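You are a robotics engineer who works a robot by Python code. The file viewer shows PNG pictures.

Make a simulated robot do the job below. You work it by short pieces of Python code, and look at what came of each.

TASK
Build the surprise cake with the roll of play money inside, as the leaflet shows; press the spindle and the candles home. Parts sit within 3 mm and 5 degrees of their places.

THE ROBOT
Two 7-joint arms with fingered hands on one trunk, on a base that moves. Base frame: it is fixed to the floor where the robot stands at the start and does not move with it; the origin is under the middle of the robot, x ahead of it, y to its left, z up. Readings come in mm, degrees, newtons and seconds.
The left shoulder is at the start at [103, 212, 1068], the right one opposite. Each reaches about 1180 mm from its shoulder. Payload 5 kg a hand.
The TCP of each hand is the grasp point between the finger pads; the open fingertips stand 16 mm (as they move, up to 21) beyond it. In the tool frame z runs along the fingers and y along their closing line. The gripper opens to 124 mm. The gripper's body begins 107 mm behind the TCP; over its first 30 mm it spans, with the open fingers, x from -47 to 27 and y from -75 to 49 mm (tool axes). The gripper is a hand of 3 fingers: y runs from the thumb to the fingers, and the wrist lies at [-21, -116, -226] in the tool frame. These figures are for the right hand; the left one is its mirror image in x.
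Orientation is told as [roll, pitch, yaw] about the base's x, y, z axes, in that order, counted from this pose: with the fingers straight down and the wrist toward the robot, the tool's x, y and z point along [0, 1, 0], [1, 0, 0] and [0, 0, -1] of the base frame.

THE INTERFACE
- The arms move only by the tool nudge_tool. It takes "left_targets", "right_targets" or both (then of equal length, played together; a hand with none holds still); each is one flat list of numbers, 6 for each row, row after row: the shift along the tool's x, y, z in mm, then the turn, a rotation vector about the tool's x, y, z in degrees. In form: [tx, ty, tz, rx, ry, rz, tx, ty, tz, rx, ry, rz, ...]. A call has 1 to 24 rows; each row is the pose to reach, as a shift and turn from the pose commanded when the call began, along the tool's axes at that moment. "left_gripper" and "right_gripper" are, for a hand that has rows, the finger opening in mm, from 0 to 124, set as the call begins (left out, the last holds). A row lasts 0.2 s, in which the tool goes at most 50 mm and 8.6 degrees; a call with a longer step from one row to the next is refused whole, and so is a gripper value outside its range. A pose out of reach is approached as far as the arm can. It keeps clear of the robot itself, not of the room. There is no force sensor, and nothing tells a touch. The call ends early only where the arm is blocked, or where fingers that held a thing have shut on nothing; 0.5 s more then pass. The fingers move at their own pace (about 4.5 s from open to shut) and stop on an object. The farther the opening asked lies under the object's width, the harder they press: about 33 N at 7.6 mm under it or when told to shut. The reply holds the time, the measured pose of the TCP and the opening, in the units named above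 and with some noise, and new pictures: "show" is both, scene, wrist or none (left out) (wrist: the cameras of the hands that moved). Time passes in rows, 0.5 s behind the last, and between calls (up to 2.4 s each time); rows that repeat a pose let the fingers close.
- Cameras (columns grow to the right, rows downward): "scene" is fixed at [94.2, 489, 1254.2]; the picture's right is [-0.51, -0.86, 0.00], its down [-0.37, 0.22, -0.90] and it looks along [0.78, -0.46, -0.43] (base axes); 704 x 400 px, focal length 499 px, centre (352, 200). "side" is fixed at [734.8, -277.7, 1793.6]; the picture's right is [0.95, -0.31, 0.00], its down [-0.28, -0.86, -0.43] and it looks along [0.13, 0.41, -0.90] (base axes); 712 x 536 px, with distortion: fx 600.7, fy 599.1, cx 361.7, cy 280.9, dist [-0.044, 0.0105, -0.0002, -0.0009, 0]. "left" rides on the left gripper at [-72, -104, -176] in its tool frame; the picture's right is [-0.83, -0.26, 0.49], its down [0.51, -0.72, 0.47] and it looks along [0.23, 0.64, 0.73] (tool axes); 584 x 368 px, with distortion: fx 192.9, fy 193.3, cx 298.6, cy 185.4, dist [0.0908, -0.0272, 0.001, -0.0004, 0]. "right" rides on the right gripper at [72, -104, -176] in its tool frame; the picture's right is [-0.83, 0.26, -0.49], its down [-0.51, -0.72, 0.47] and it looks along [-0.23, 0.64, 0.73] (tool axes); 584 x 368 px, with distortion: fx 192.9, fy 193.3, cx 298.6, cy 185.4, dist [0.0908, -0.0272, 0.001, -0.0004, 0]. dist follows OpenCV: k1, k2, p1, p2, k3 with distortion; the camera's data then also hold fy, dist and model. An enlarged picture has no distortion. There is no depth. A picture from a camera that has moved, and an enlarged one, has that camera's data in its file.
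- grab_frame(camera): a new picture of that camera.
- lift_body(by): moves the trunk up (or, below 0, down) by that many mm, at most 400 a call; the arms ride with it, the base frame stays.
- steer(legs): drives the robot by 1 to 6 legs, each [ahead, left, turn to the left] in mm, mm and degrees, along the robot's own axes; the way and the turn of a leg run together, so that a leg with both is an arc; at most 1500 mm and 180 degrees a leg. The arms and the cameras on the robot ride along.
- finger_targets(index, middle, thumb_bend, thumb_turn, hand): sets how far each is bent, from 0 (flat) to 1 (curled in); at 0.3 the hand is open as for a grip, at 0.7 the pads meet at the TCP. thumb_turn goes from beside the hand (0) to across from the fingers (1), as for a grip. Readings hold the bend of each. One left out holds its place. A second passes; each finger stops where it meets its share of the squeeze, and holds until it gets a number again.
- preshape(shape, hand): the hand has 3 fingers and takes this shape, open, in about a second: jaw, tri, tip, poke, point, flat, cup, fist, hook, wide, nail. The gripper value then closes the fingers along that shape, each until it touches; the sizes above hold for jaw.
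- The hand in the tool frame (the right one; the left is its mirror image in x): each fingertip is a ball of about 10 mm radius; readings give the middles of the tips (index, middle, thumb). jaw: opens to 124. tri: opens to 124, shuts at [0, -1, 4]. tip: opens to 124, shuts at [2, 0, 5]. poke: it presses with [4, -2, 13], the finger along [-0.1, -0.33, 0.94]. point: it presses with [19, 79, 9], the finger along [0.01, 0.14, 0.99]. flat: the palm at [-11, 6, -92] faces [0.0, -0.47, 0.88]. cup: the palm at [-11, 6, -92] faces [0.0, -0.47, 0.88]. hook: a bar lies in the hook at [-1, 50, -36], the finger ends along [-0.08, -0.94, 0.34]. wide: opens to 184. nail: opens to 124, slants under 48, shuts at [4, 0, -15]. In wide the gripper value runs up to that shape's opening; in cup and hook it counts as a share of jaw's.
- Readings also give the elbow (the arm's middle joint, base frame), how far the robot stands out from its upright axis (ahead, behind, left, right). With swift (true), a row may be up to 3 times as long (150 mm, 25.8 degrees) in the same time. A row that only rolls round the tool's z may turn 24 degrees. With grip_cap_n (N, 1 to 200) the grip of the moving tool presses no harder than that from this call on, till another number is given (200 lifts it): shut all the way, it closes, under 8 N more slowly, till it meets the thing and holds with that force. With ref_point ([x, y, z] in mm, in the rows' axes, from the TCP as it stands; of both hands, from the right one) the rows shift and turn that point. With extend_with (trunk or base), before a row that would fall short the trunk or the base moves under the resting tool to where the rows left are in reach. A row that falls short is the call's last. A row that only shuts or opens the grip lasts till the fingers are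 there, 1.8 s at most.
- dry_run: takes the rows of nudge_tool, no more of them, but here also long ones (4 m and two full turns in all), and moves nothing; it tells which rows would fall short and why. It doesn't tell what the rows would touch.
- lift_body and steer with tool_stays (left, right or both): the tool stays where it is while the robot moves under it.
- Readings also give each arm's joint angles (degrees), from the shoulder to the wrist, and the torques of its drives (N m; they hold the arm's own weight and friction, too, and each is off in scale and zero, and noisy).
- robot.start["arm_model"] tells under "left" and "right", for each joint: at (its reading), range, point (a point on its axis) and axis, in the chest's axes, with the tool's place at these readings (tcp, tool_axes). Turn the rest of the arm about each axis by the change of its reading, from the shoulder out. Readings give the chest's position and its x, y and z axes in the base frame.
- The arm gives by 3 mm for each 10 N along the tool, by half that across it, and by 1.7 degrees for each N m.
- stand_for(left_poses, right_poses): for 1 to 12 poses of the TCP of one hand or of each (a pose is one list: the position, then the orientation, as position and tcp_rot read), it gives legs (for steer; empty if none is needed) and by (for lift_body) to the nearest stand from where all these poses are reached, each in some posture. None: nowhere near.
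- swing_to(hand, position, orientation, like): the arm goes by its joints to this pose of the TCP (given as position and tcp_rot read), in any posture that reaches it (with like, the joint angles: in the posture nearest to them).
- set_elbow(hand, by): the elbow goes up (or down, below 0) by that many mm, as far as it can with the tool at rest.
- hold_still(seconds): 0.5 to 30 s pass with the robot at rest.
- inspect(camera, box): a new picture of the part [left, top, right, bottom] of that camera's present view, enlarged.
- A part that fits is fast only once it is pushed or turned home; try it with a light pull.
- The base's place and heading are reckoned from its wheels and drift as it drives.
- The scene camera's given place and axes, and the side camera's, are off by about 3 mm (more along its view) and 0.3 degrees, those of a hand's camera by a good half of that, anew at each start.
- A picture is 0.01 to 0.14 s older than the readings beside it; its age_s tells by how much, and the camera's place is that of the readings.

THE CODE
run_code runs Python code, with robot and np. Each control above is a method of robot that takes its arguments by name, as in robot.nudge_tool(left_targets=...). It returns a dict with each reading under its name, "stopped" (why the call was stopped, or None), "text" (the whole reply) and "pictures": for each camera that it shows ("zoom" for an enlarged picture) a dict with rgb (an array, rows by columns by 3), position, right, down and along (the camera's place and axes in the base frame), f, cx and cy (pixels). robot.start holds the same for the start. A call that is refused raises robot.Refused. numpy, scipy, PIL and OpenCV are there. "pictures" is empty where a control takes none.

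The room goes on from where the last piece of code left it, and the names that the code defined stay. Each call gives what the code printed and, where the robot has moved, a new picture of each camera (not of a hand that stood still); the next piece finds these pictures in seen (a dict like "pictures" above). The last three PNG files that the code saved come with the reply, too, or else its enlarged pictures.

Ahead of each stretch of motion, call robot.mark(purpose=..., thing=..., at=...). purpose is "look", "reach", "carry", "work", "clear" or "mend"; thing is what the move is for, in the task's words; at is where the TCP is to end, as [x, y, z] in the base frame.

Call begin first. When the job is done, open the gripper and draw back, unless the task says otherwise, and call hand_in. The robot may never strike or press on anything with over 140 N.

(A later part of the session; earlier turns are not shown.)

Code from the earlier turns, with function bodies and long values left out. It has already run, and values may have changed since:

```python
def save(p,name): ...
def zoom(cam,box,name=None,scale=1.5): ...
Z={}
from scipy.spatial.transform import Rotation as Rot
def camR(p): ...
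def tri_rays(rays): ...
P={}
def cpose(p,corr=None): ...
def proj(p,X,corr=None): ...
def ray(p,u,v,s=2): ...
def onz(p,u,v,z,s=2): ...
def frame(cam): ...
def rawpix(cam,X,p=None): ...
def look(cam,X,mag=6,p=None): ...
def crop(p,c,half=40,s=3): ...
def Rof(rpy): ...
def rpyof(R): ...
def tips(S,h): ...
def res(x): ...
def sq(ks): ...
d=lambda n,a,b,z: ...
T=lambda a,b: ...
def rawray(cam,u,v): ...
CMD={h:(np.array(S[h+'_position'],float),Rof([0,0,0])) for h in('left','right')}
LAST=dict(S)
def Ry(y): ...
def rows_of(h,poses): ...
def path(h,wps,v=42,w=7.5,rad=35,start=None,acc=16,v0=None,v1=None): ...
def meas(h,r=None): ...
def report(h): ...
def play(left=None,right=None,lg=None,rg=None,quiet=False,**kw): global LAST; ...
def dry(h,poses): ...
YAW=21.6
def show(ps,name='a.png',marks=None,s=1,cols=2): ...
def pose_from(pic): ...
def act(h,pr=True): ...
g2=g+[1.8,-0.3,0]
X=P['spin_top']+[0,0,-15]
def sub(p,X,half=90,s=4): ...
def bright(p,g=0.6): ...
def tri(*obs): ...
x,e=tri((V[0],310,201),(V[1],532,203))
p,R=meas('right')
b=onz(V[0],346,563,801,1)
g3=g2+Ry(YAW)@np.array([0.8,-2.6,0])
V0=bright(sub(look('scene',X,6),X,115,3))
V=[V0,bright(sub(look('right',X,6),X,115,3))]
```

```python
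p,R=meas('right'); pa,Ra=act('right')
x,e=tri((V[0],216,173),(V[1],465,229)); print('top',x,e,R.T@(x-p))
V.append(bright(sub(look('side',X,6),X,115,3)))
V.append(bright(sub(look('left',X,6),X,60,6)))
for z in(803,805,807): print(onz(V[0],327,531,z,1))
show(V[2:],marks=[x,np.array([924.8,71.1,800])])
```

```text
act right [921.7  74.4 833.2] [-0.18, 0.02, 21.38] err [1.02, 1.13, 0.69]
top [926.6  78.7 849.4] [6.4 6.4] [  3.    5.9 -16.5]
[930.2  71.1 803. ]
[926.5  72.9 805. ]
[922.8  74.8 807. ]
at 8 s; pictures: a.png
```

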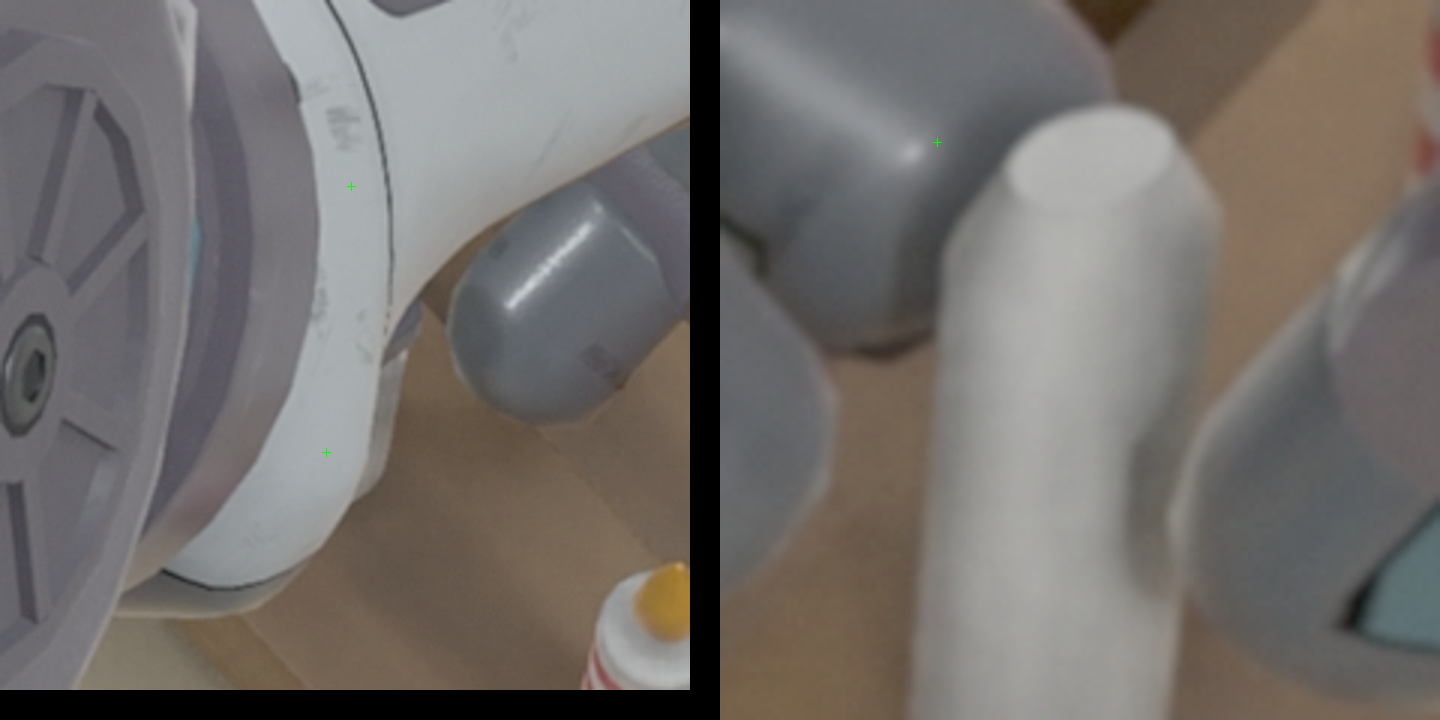

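```python
V=[bright(sub(look('scene',X,6),X,115,2)),bright(sub(look('right',X,6),X,115,2)),bright(sub(look('left',X,6),X,115,2))]
show(V,marks=list(tips(LAST,'right'))+[P['spin_top'],P['rack1'],P['f1']],cols=3)
```

```text
at 8 s; pictures: a.png
```

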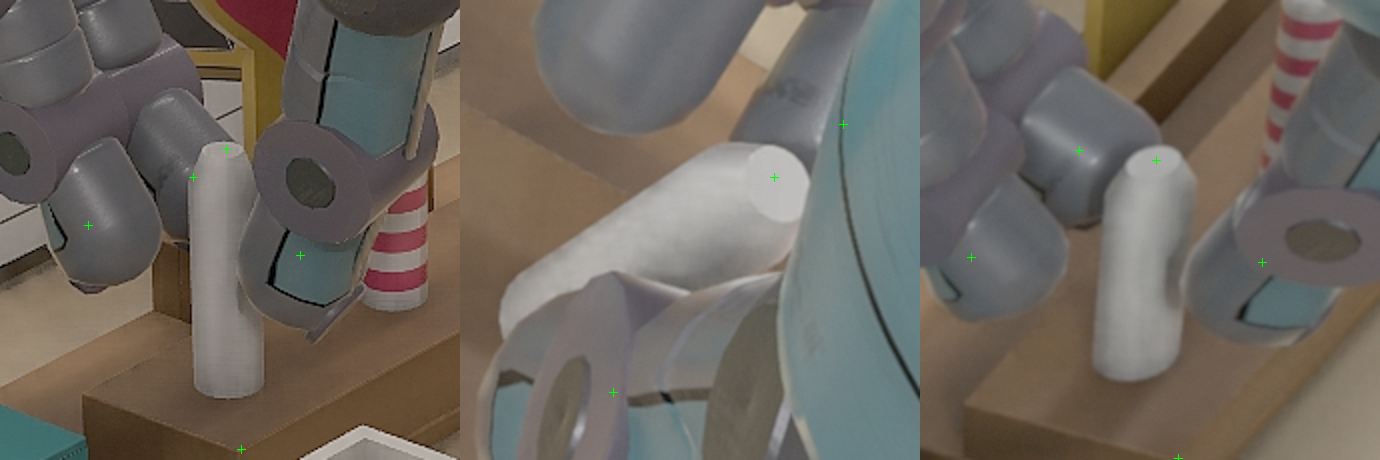

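```python
g=np.array([924.8,71.1,833])-Ry(YAW)@np.array([2,0,0])
robot.mark(purpose='mend',thing='spindle',at=g.tolist())
play(right=path('right',[(g3+[0,0,30],YAW),(g+[0,0,42],YAW)],rad=8,acc=12),rg=24)
LAST=robot.preshape(shape='tip',hand='right'); report('right'); print(LAST['right_bend'])
X=P['spin_top']+[0,0,30]
show([bright(look('scene',X,4)),bright(look('left',X,5))],marks=list(tips(LAST,'right'))+[P['spin_top']])
```

```text
right t 9.2 pos [926.5  67.9 876.8] rot [-0.2, 0.1, 21.5] err [0.96, -1.34, 1.8] w 24.1 tips [[8.2, 21.2, 4.5], [-14.5, 21.0, 4.0], [-0.2, -23.1, 3.2]] stop None
right t 10.1 pos [926.2  68.  876.3] rot [-0.2, 0.1, 21.5] err [0.66, -1.24, 1.3] w 122.1 tips [[0.2, 72.1, 4.0], [-12.9, -4.7, -51.6], [0.1, -71.4, 2.6]] stop None
[0.3, 0.91, 0.31, 0.97]
at 10 s; pictures: scene, right, side, a.png
```

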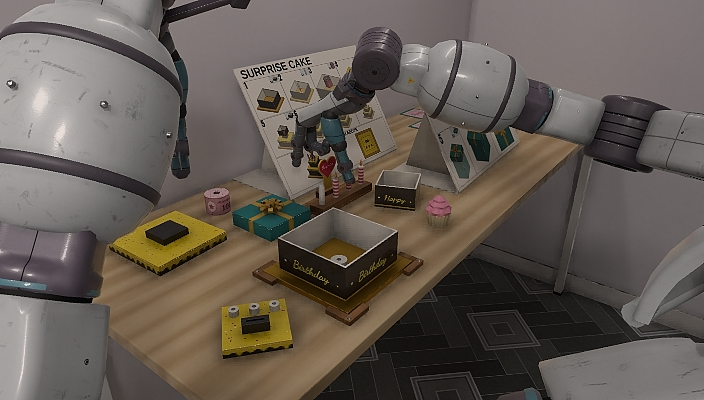

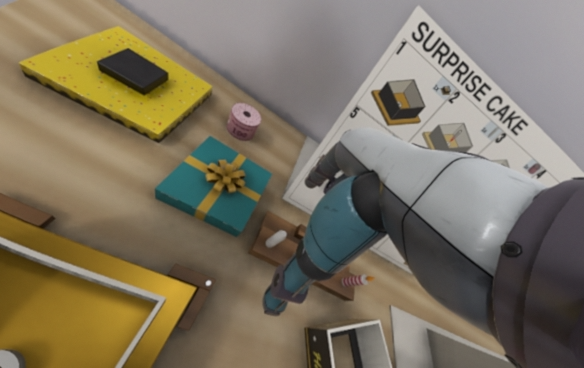

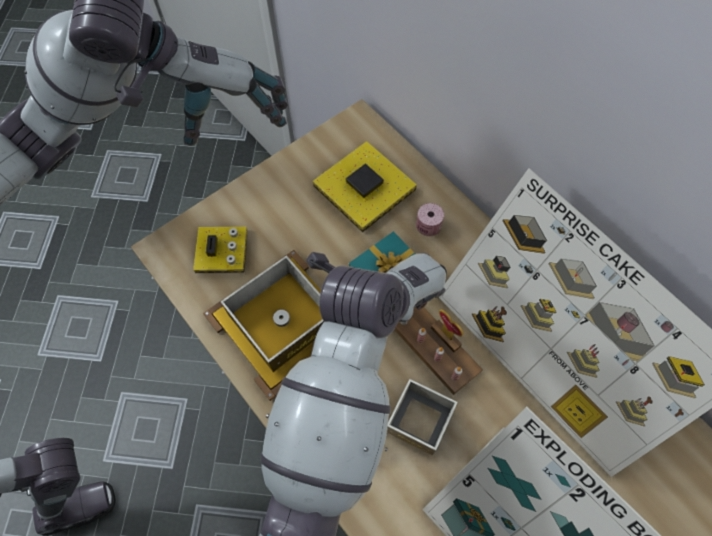

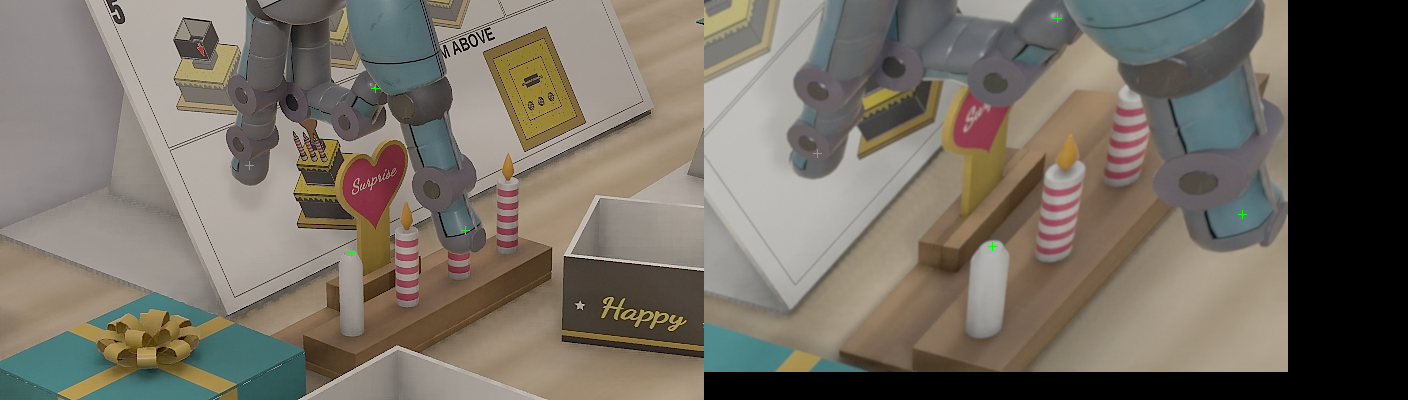

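```python
robot.mark(purpose='reach',thing='spindle',at=g.tolist())
g=np.array([925.0,71.0,834])-Ry(YAW)@np.array([1.6,0,0])
p0=CMD['right'][0]
play(right=[(p0+(g-p0)*(0.5-0.5*np.cos(np.pi*t)),YAW) for t in np.linspace(0,1,13)[1:]]+[(g,YAW)],rg=22)
```

```text
right t 15.1 pos [926.2  68.5 834.2] rot [-0.2, 0.1, 21.5] err [0.61, -1.01, 0.2] w 23.5 tips [[2.3, 20.5, 5.1], [-13.5, -6.0, -56.9], [-0.3, -22.0, 3.0]] stop None
at 15 s; pictures: scene, right, side
```

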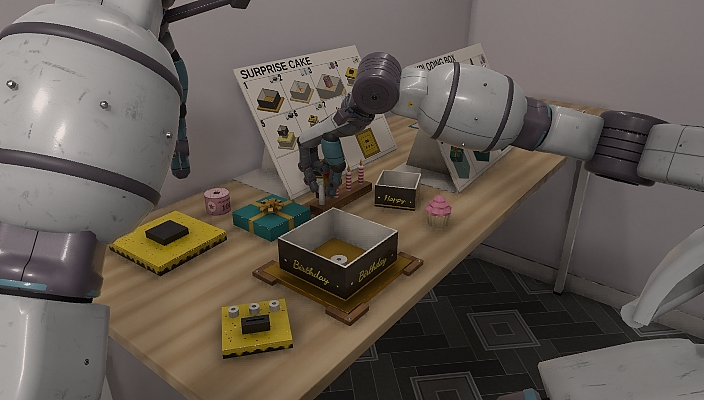

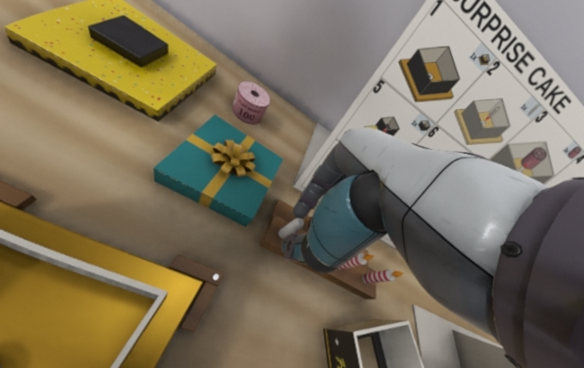

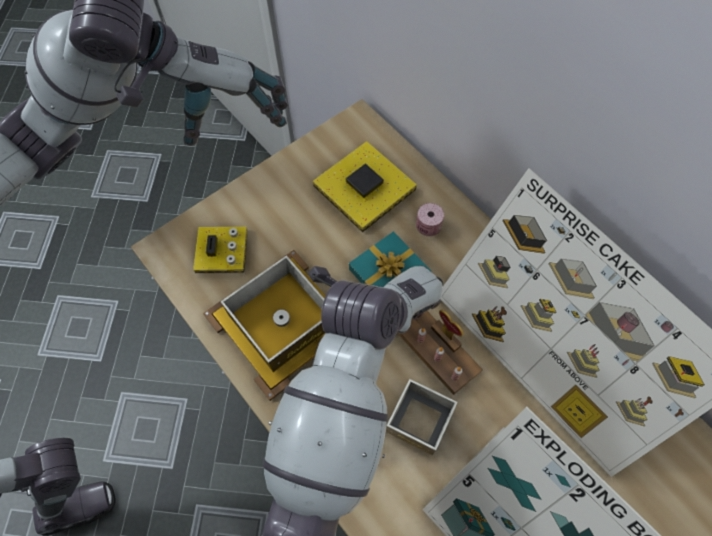

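```python
act('right')
X=P['spin_top']+[0,0,-12]
V=[bright(sub(look('scene',X,6),X,115,3)),bright(sub(look('right',X,3),X,115,3)),bright(sub(look('left',X,5),X,115,3)),bright(sub(look('side',X,6),X,115,3))]
show(V,marks=list(tips(LAST,'right'))+[P['spin_top']])
```

```text
act right [926.1  69.8 833.7] [-0.08, 0.1, 21.31] err [0.53, 0.26, -0.27]
at 15 s; pictures: a.png
```

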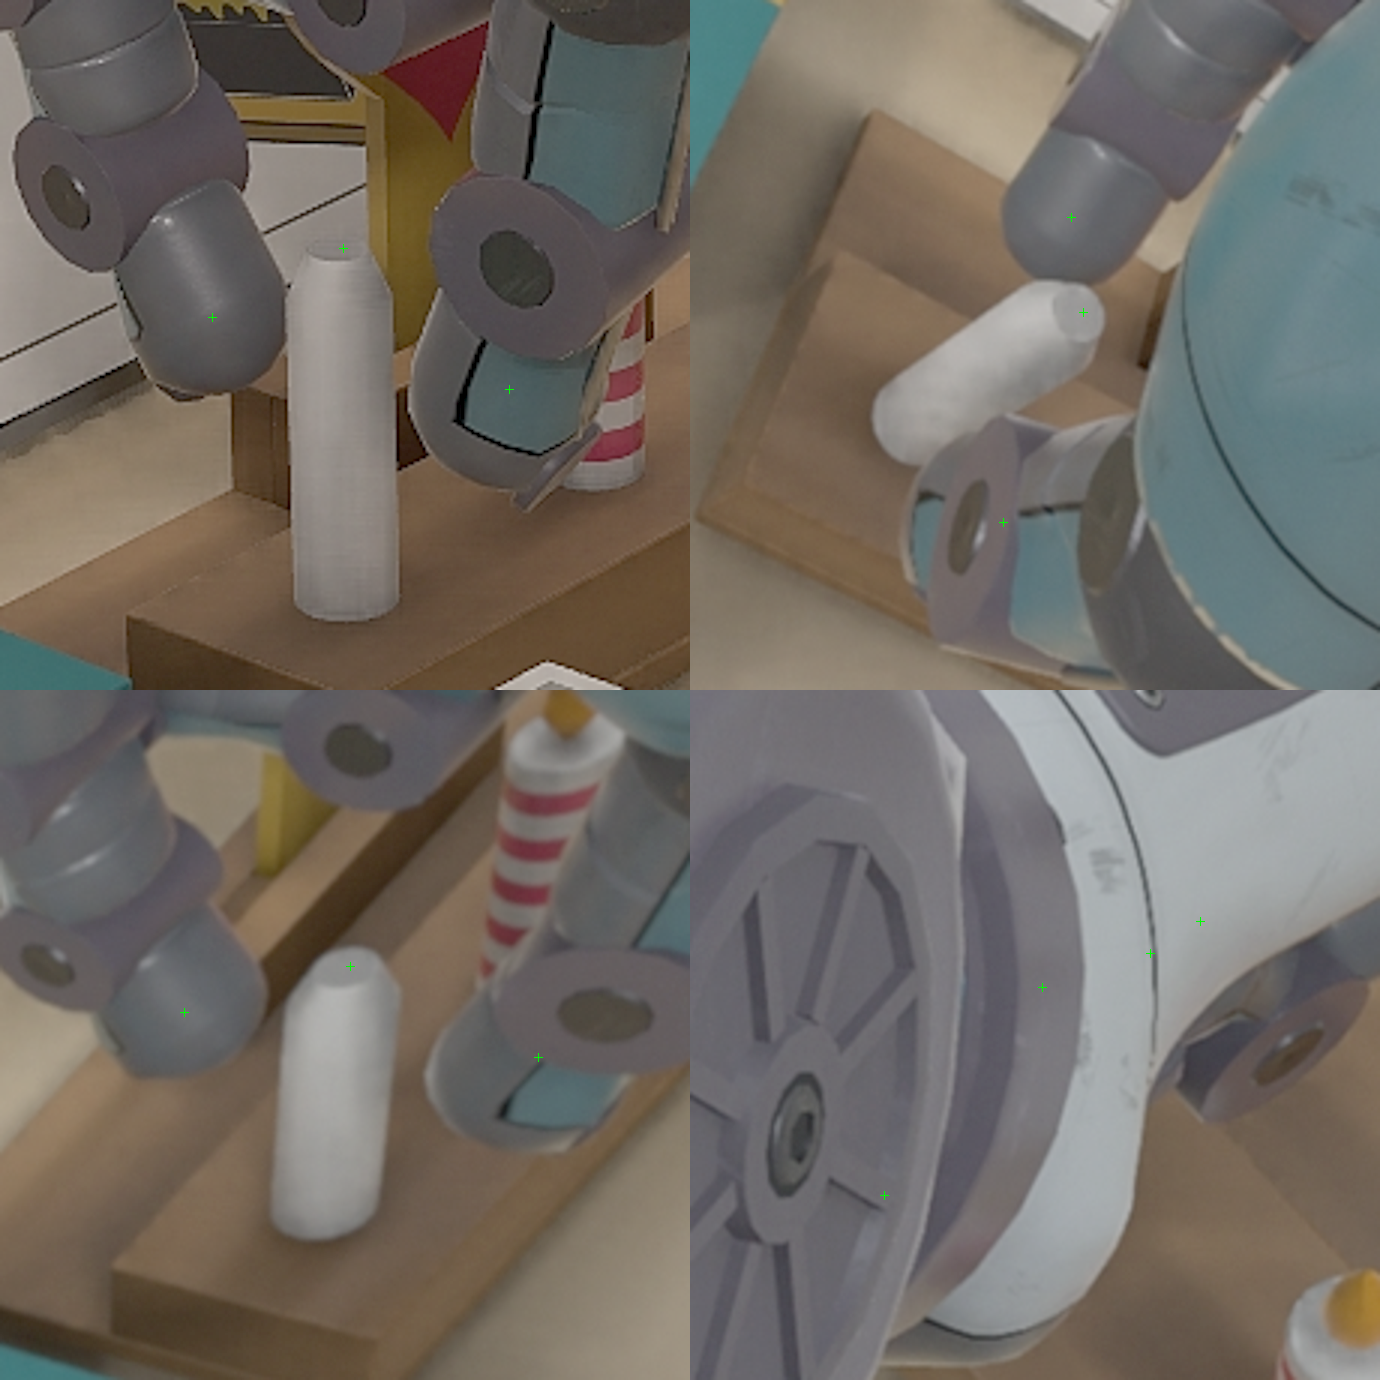

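```python
p,R=meas('right')
st,e=tri((V[0],336,250),(V[1],386,314),(V[2],346,276)); print(st,e,R.T@(st-p))
ix,e=tri((V[0],207,314),(V[1],384,215),(V[2],185,306)); print(ix,e,R.T@(ix-p))
th=onz(V[0],503,398,p[2]-3.5,1); print(R.T@(th-p)); th=onz(V[2],527,368,p[2]-3.5,1); print(R.T@(th-p))
print(R.T@(np.array([924.8,71.1,800])-p))
```

```text
[924.4  71.9 844.1] [0.3 0.6 0.6] [ 3.8 -0.5 -9.9]
[945.3  78.  829.7] [0.7 0.7 1.2] [ 1.8 21.3  4.4]
[  0.9 -22.1   3.5]
[ -0.4 -20.6   3.5]
[ 3.1 -0.3 34.2]
at 15 s; pictures: none, as the robot has not moved
```

```python
g2=g+Ry(YAW)@np.array([2.3,0,0])
play(right=[(g2,YAW)]*6,rg=0,grip_cap_n=20)
```

```text
right t 16.8 pos [925.3  70.1 833.8] rot [-0.2, 0.1, 21.5] err [0.56, -1.55, -0.2] w 8.7 tips [[3.8, 12.2, 4.9], [-13.2, -4.9, -64.4], [-2.4, -13.2, 3.7]] stop None
at 17 s; pictures: scene, right, side
```

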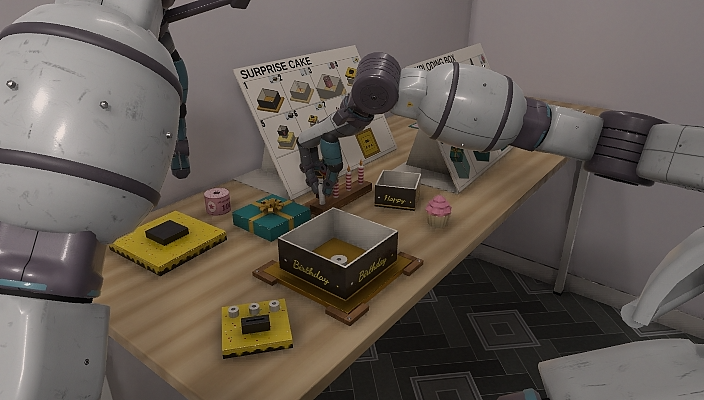

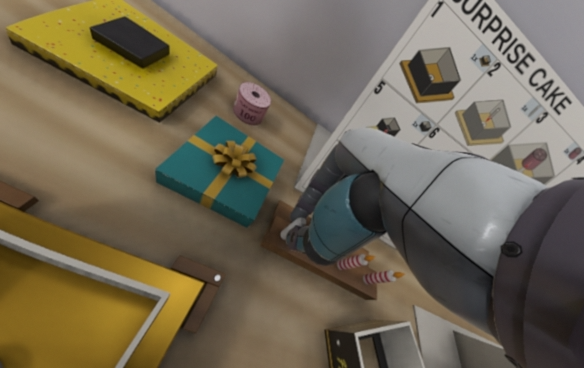

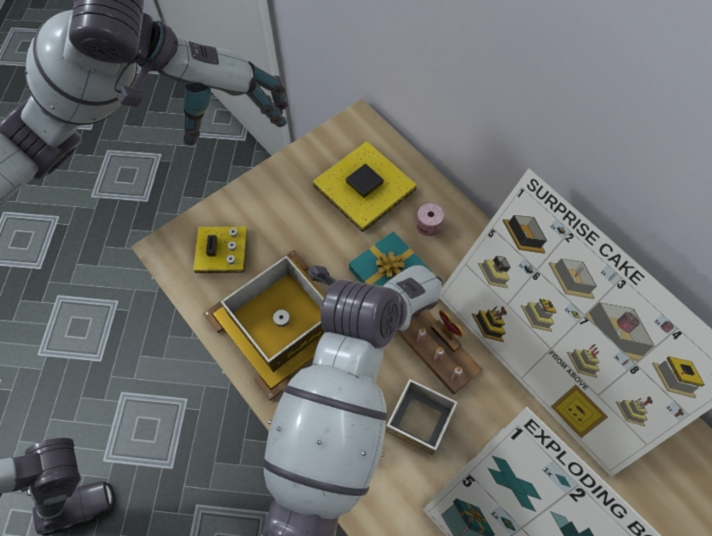

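```python
act('right')
V=[bright(sub(look('scene',X,6),X,115,2)),bright(sub(look('right',X,3),X,115,2)),bright(sub(look('left',X,5),X,115,2))]
show(V,marks=list(tips(LAST,'right'))+[P['spin_top']],cols=3)
```

```text
act right [926.6  71.3 834.2] [-0.13, 0.03, 21.34] err [1.84, -0.37, 0.21]
at 17 s; pictures: a.png
```

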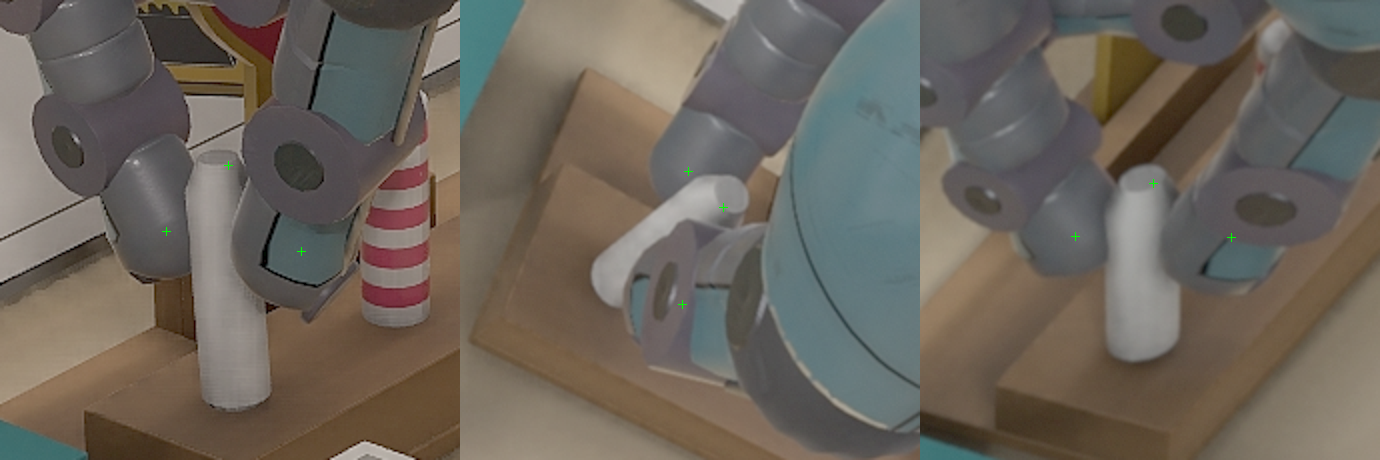

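```python
st,e=tri((V[0],214,158),(V[1],271,196),(V[2],219,178)); sb=onz(V[0],235.5,396,800.5,1); print(st,e,sb)
ax=st-np.array([925.0,71.1,800.3]); ax/=np.linalg.norm(ax); print(np.degrees(ax[:2]))
def upright(ax):
    c=np.cross(ax,[0,0,1.]); return Rot.from_rotvec(c/np.linalg.norm(c)*np.arcsin(np.linalg.norm(c))).as_matrix()
Rs=upright(ax)@Ry(YAW)
tipT=Ry(YAW).T@(st-ax*56-np.array([925.7,70.6,834])); print(tipT,rpyof(Rs))
over=P['sock']+[0,0,12]-Rs@tipT
robot.mark(purpose='carry',thing='spindle',at=(over-[0,0,24]).tolist())
t_=path('right',[(g2+[0,0,95],YAW),(over*[1,1,0]+[0,0,932],Rs),(over,Rs)],rad=[40,35],v=40,v0=6,v1=10); print(len(t_))
play(right=t_)
```

```text
[927.7  71.9 844.2] [0.5 0.5 0.1] [924.2  71.2 800.5]
[3.6 1. ]
[ 0.8 -1.2 45.7] [-0.4 -3.7 21.6]
14
right t 20.1 pos [718.8 143.8 859. ] rot [-0.3, -3.4, 21.5] err [-0.08, -1.22, -0.35] w 7.7 tips [[3.4, 13.8, 5.7], [-13.2, -2.5, -70.9], [-0.3, -12.6, 3.3]] stop None
at 20 s; pictures: scene, right, side
```

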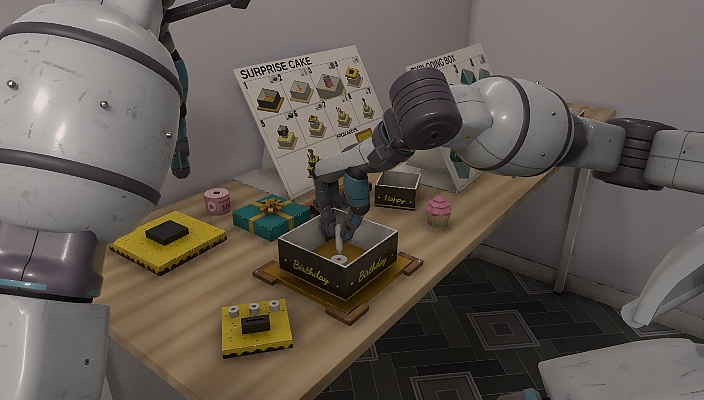

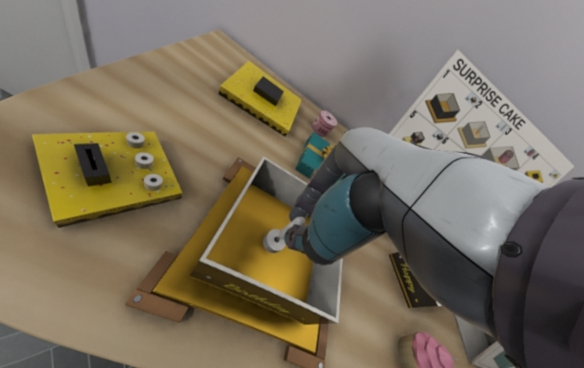

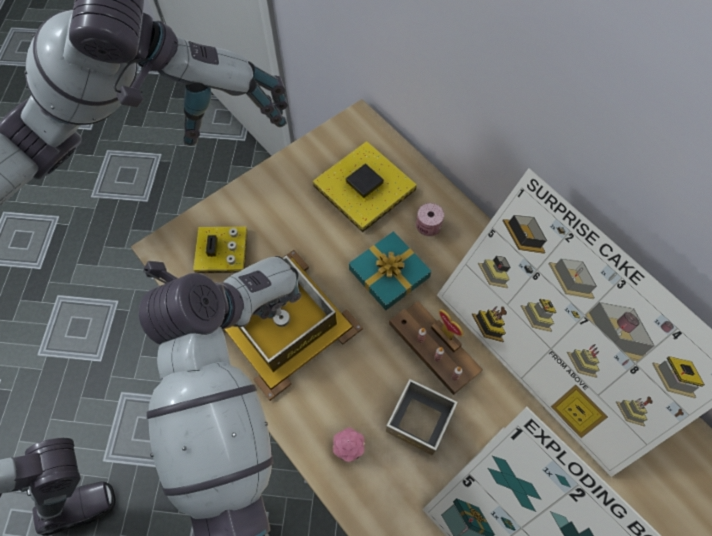

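```python
act('right')
X=P['sock']+[0,0,28]
V=[bright(sub(look('scene',X,5),X,140,2.5 and 2)),bright(sub(look('side',X,6),X,140,2)),bright(sub(look('left',X,4),X,140,2)),bright(sub(look('right',X,3),X,140,2))]
show(V,marks=[P['sock']])
```

```text
act right [719.3 145.4 859.3] [-0.18, -3.44, 21.41] err [0.45, 0.4, -0.07]
at 20 s; pictures: a.png
```

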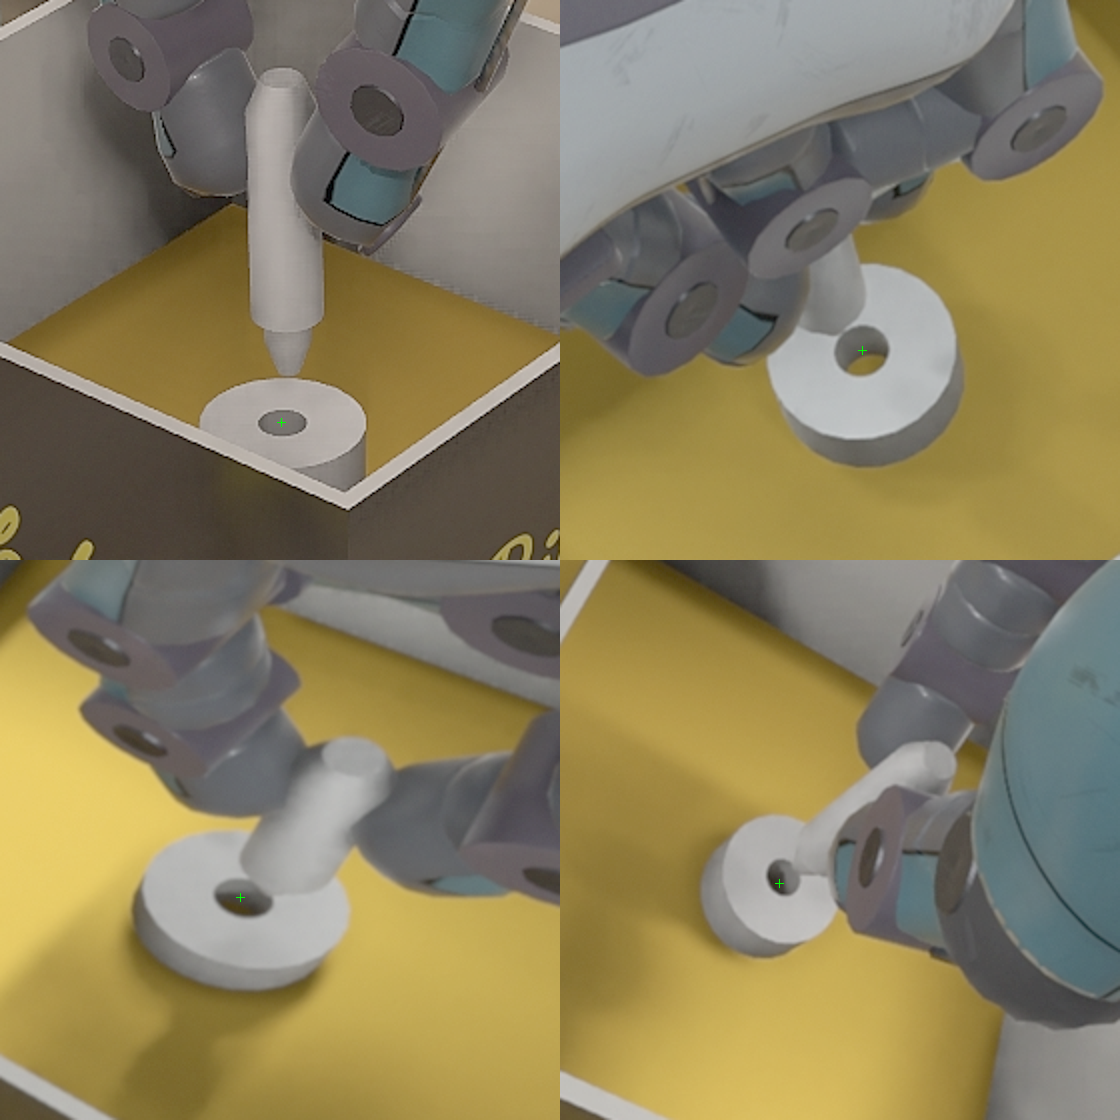

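```python
def anchor(p,X,u,v):
    q=dict(p); d=np.array([u,v])-proj(p,X); q['cx']+=d[0]; q['cy']+=d[1]; return q
W=[anchor(p,P['sock'],*uv) for p,uv in zip(V,[(282.5,423),(301.5,350),(243.5,337.5),(223,317)])]
st,e=tri((W[0],282,78),(W[2],352,198),(W[3],375,202)); print(st-P['sock'],e)
sb,e=tri((W[0],287.5,313),(W[1],267,299),(W[2],286,300)); print(sb-P['sock'],e)
ax=(st-sb)/np.linalg.norm(st-sb); print(np.degrees(ax[:2]),np.linalg.norm(st-sb))
for L in(10,11,12,13): print(L,proj(W[0],sb-ax*L))
print(LAST['right_joint torques'])
```

```text
[-2.1  0.8 66.8] [0.3 0.2 0.3]
[-2.2 -0.1 22.6] [0.2 0.3 0.2]
[0.1 1.2] 44.207694400788654
10 [290.2 364.2]
11 [290.3 369.3]
12 [290.5 374.4]
13 [290.7 379.5]
[43.54, -3.57, 19.72, 1.84, -1.06, -0.57, 0.37]
at 20 s; pictures: none, as the robot has not moved
```

```python
c0=CMD['right'][0].copy(); U=upright(ax); Rs2=U@Rs
tipw=sb-ax*11; tcp=np.array([719.0,144.7,859.2])
d=(P['sock']-(tcp+U@(tipw-tcp)))*[1,1,0]; print(d)
ins=c0+d
robot.mark(purpose='work',thing='spindle',at=(ins-[0,0,25]).tolist())
play(right=[(ins-[0,0,z],Rs2) for z in(3,7,10,13,16,19,22,24,25)]); print(LAST['right_joint torques'])
act('right')
X=P['sock']+[0,0,20]
V=[bright(sub(look('scene',X,6),X,140,2)),bright(sub(look('left',X,4),X,140,2))]
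show(V,marks=[P['sock'],P['sock']+[0,0,44]])
```

```text
[ 2.1 -0.6 -0. ]
right t 22.2 pos [720.6 143.2 836.5] rot [0.8, -4.1, 21.4] err [-0.36, -1.22, 2.15] w 7.9 tips [[3.4, 13.8, 5.7], [-13.2, -2.5, -70.9], [2.2, -13.4, 3.6]] stop None
[40.83, -4.63, 16.14, 2.37, -1.01, -0.99, 0.47]
 act right [720.9 144.1 836.1] [0.86, -4.18, 21.3] err [-0.04, -0.28, 1.73]
at 22 s; pictures: scene, right, side, a.png
```

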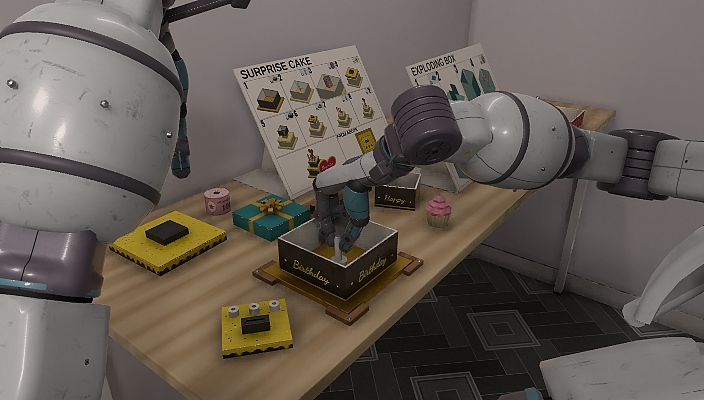

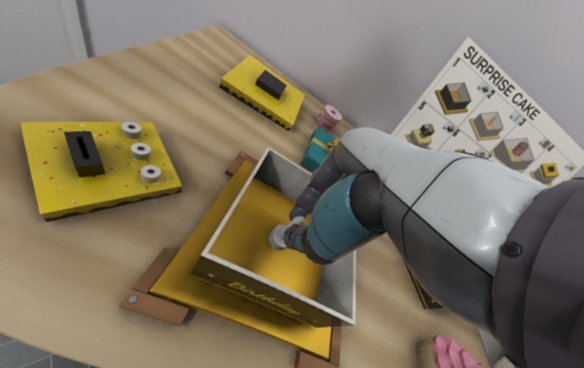

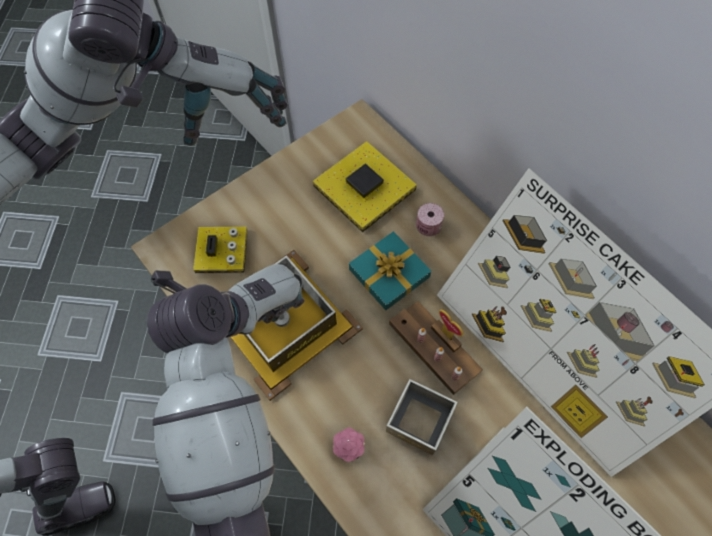

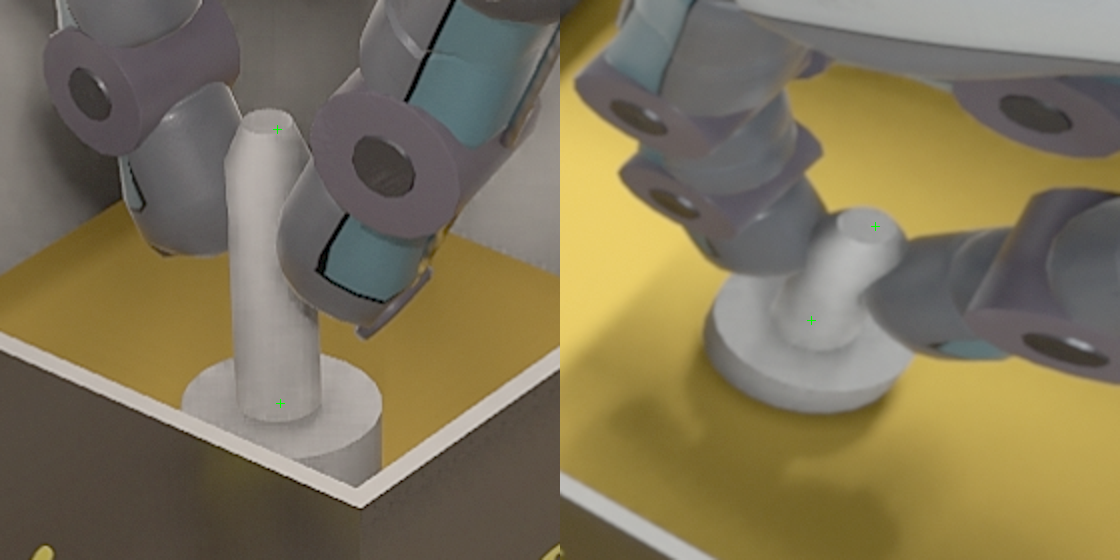

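```python
off=[np.array([(282.5,423),(301.5,350),(243.5,337.5)][i])-0 for i in range(3)]
st,e=tri((V[0],267-1,122),(V[1],303-3,226-0)); print(st-P['sock'],e)
lat=-(st-P['sock'])*[1,1,0]*0.7; print(lat)
ins2=ins+lat
play(right=[(ins2-[0,0,z],Rs2) for z in(25.5,27,28.5,30,30)]); print(LAST['right_joint torques'])
act('right')
V=[bright(sub(look('scene',X,6),X,140,2)),bright(sub(look('left',X,4),X,140,2))]
show(V,marks=[P['sock'],P['sock']+[0,0,44]])
```

```text
[ 0.8  1.7 45.1] [0.3 0.3]
[-0.6 -1.2 -0. ]
right t 23.3 pos [719.6 142.9 834.9] rot [0.9, -4.5, 21.5] err [-0.77, -0.32, 5.55] w 7.8 tips [[3.4, 13.8, 5.7], [-13.2, -2.5, -70.9], [2.2, -13.4, 3.6]] stop None
[38.65, -2.24, 13.73, 0.0, -0.34, 0.03, 0.2]
 act right [720.2 144.4 834.9] [1.01, -4.55, 21.47] err [-0.21, 1.19, 5.6]
at 23 s; pictures: scene, side, a.png
```

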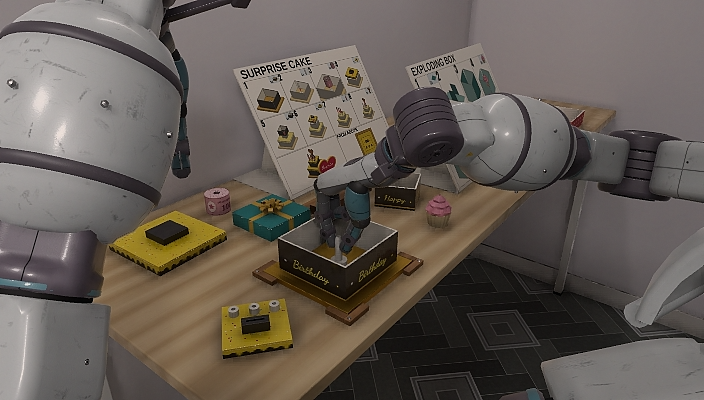

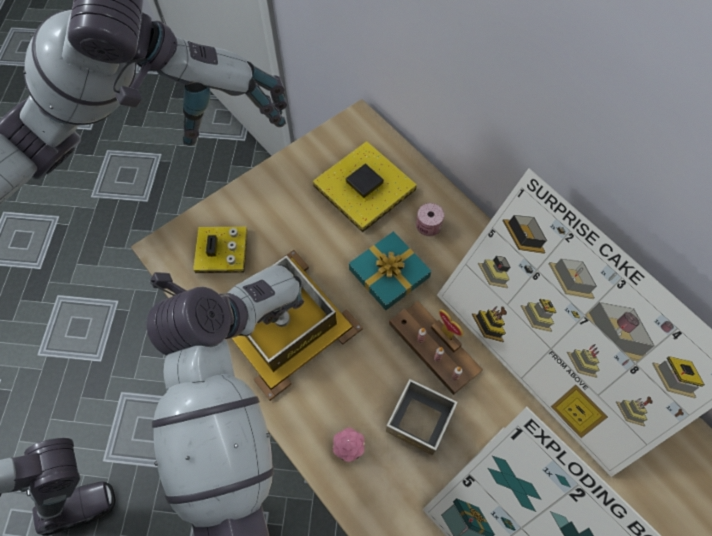

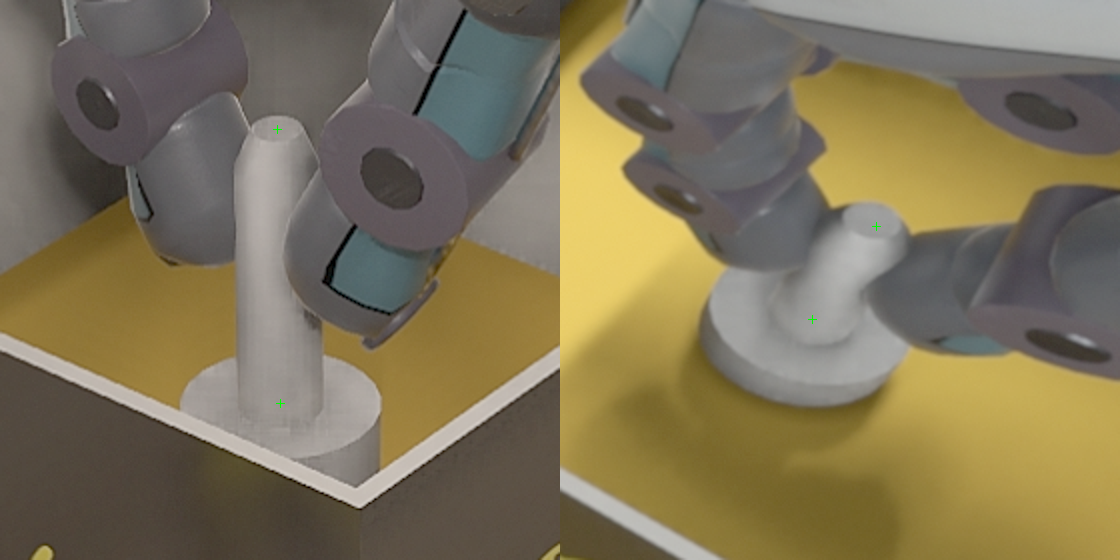

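```python
V0=V[0]
play(right=[(ins2-[0,0,z],Rs2) for z in(26,23,22)]); print(LAST['right_joint torques'])
act('right')
V=[V0,bright(sub(look('scene',X,6),X,140,2))]
show(V,marks=[P['sock'],P['sock']+[0,0,44],P['A']])
```

```text
right t 24.2 pos [720.9 142.1 836.4] rot [0.8, -4.3, 21.4] err [0.53, -1.12, -0.95] w 7.7 tips [[3.4, 13.8, 5.7], [-13.2, -2.5, -70.9], [2.2, -13.4, 3.6]] stop None
[45.64, -3.74, 20.5, 2.53, -1.25, -1.3, 0.53]
 act right [720.1 144.5 835.4] [0.91, -4.31, 21.39] err [-0.3, 1.23, -1.97]
at 24 s; pictures: scene, side, a.png
```

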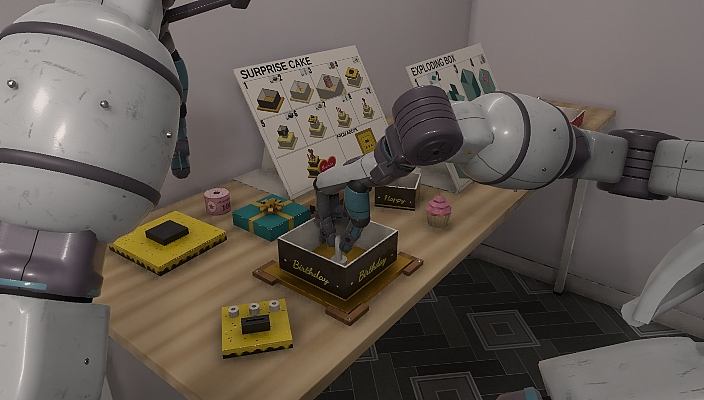

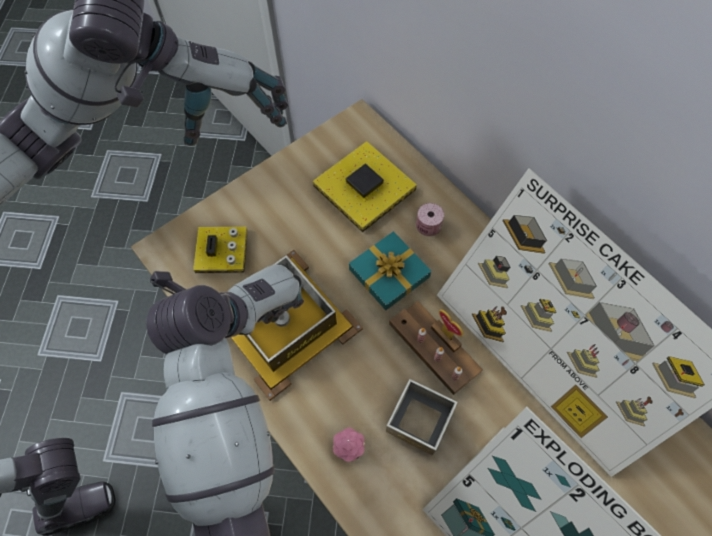

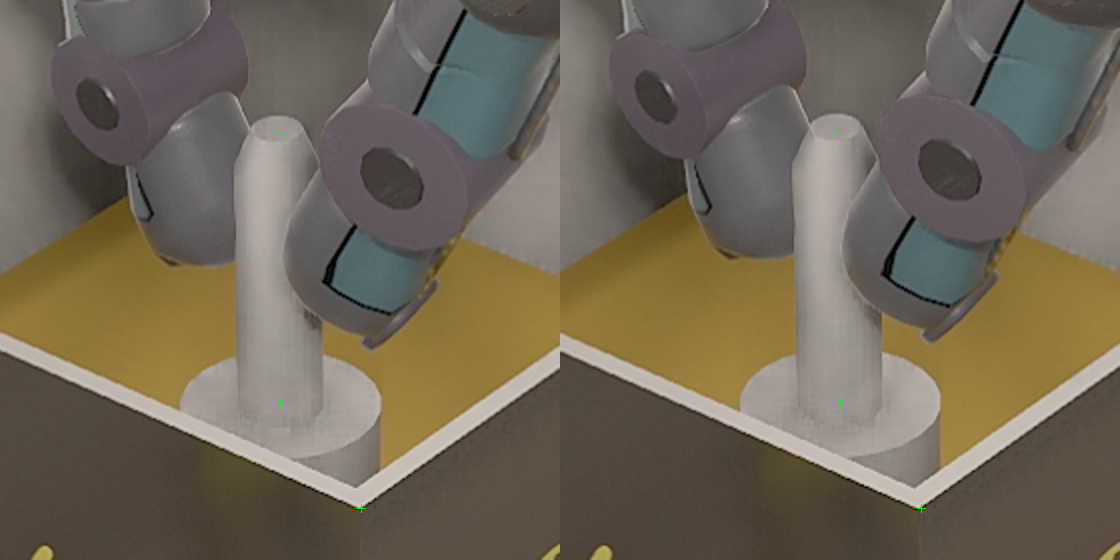

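```python
play(right=[(ins2-[0,0,20.3],Rs2)]); print(LAST['right_joint torques'])
act('right')
V=[V0,bright(sub(look('scene',X,6),X,140,2))]
show(V,marks=[P['sock'],P['sock']+[0,0,44],P['A']])
```

```text
right t 24.7 pos [720. 142. 838.] rot [0.7, -4.2, 21.5] err [-0.37, -1.22, -1.05] w 7.7 tips [[3.4, 13.8, 5.7], [-13.2, -2.5, -70.9], [2.2, -13.4, 3.6]] stop None
[45.64, -2.15, 20.93, 2.87, -1.32, -0.89, 0.59]
 act right [721.5 143.5 838.2] [0.91, -4.31, 21.45] err [1.12, 0.27, -0.87]
at 25 s; pictures: scene, side, a.png
```

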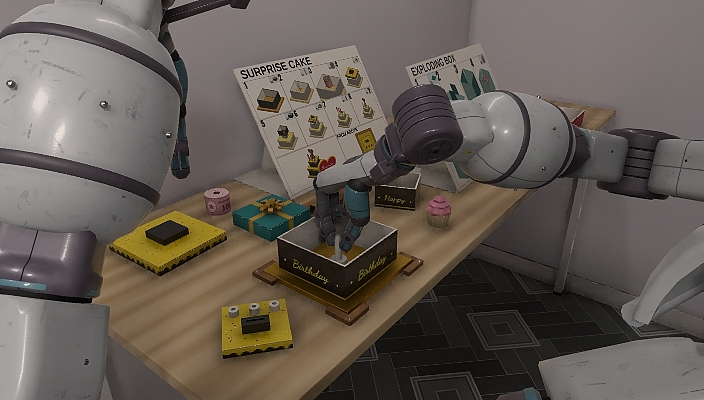

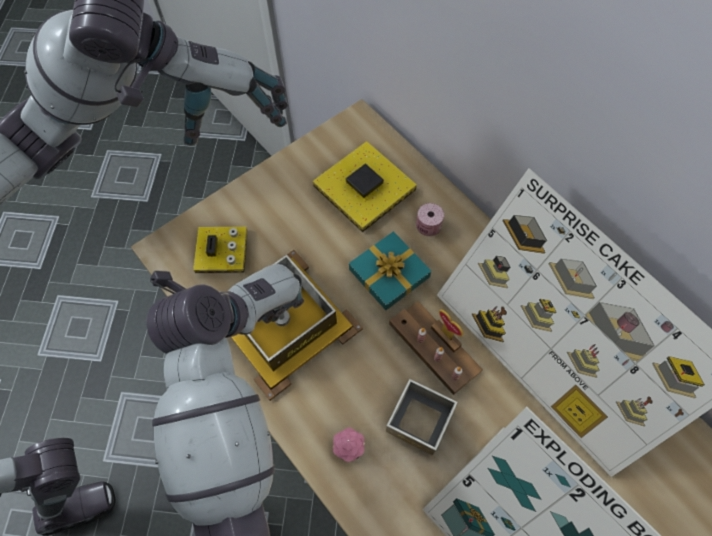

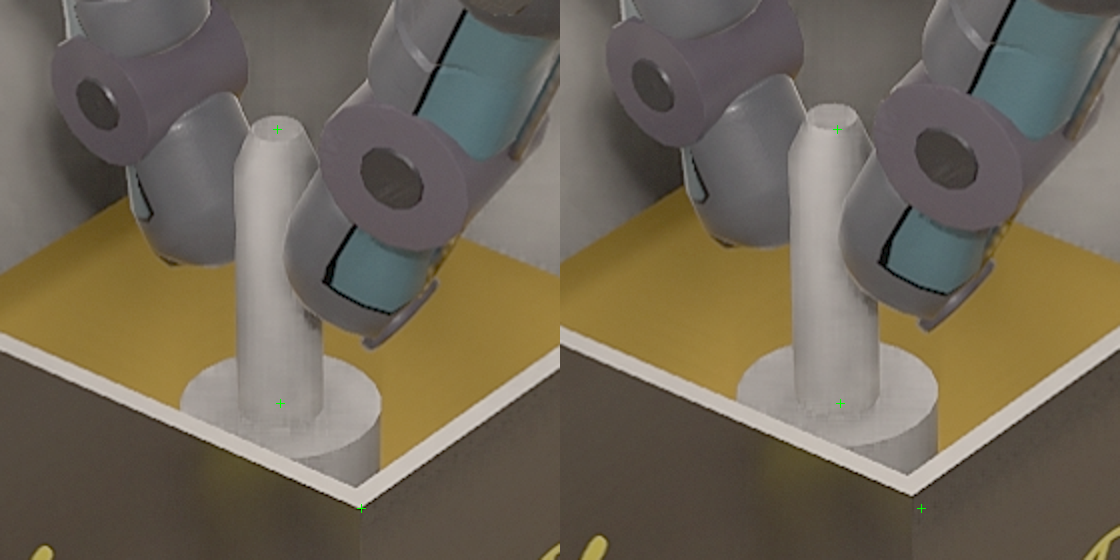

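```python
nrm=np.array([np.cos(np.radians(YAW)),np.sin(np.radians(YAW)),0]); row=np.array([-nrm[1],nrm[0],0])
for uv in[(890,0),(1424,500)]:
    x=onz(Z['s_blid'],*uv,780); print('edge',x,x@nrm)
print('roll n',P['roll']@nrm,'lid n',np.array([950.5,375.3,0])@nrm)
print('gift',T(('s_blid',838,932),('c_blid',1183,259)))
def rawz(cam,u,v,z):
    o,d=rawray(cam,u,v); return o+d*(z-o[2])/d[2]
x=rawz('side',289,147,0); print('wall foot',x,x@nrm)
for uv in[(232,181),(262,168)]:
    x=rawz('scene',*uv,782); print('leaflet foot',x,x@nrm)
for uv in[(490,120),(828,268),(1255,380),(660,52)]:
    print('leaflet2 foot',onz(Z['c_tier'],*uv,783))
dry('left',[([1043,254,900],-30),([1043,254,810],-30),([1043,254,930],-30),([720,146,930],-23),([720,146,830],-23),([720,146,930],-23),([950,375,900],24.7),([950,375,812],24.7),([720,146,900],21.6),([720,146,860],21.6)]);
```

```text
edge [1062.4  484.9  780. ] 1166.301620935805
edge [1126.3  324.1  780. ] 1166.5659051855532
roll n 1063.5101515230758 lid n 1021.9096944593425
gift (array([966.3, 248.1, 807.1]), [0.12122652357228414, 0.12122652357232938])
wall foot [ 907.1 1134.5    0. ] 1260.9999014426905
leaflet foot [1172.3  183.3  782. ] 1157.4835996833028
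leaflet foot [1213.7   92.1  782. ] 1162.388305802409
leaflet2 foot [1035.7 -178.3  783. ]
leaflet2 foot [ 935.5 -193.1  783. ]
leaflet2 foot [ 850.1 -232.4  783. ]
leaflet2 foot [1049.5 -233.9  783. ]
left hand would fall short: row 5, 6, 9, 10 (row 5: the arm would meet the other arm; short by 54.0 mm and 0.0 degrees; the last pose is in reach with the trunk moved by -50.0 mm; with extend_with the robot looks for a place from which the rows are in reach)
left fingertips at the last pose, as now bent (base frame): [[790.0, 164.0, 856.0], [780.0, 187.0, 855.0], [653.0, 119.0, 858.0]]
at 25 s; pictures: scene, side
```

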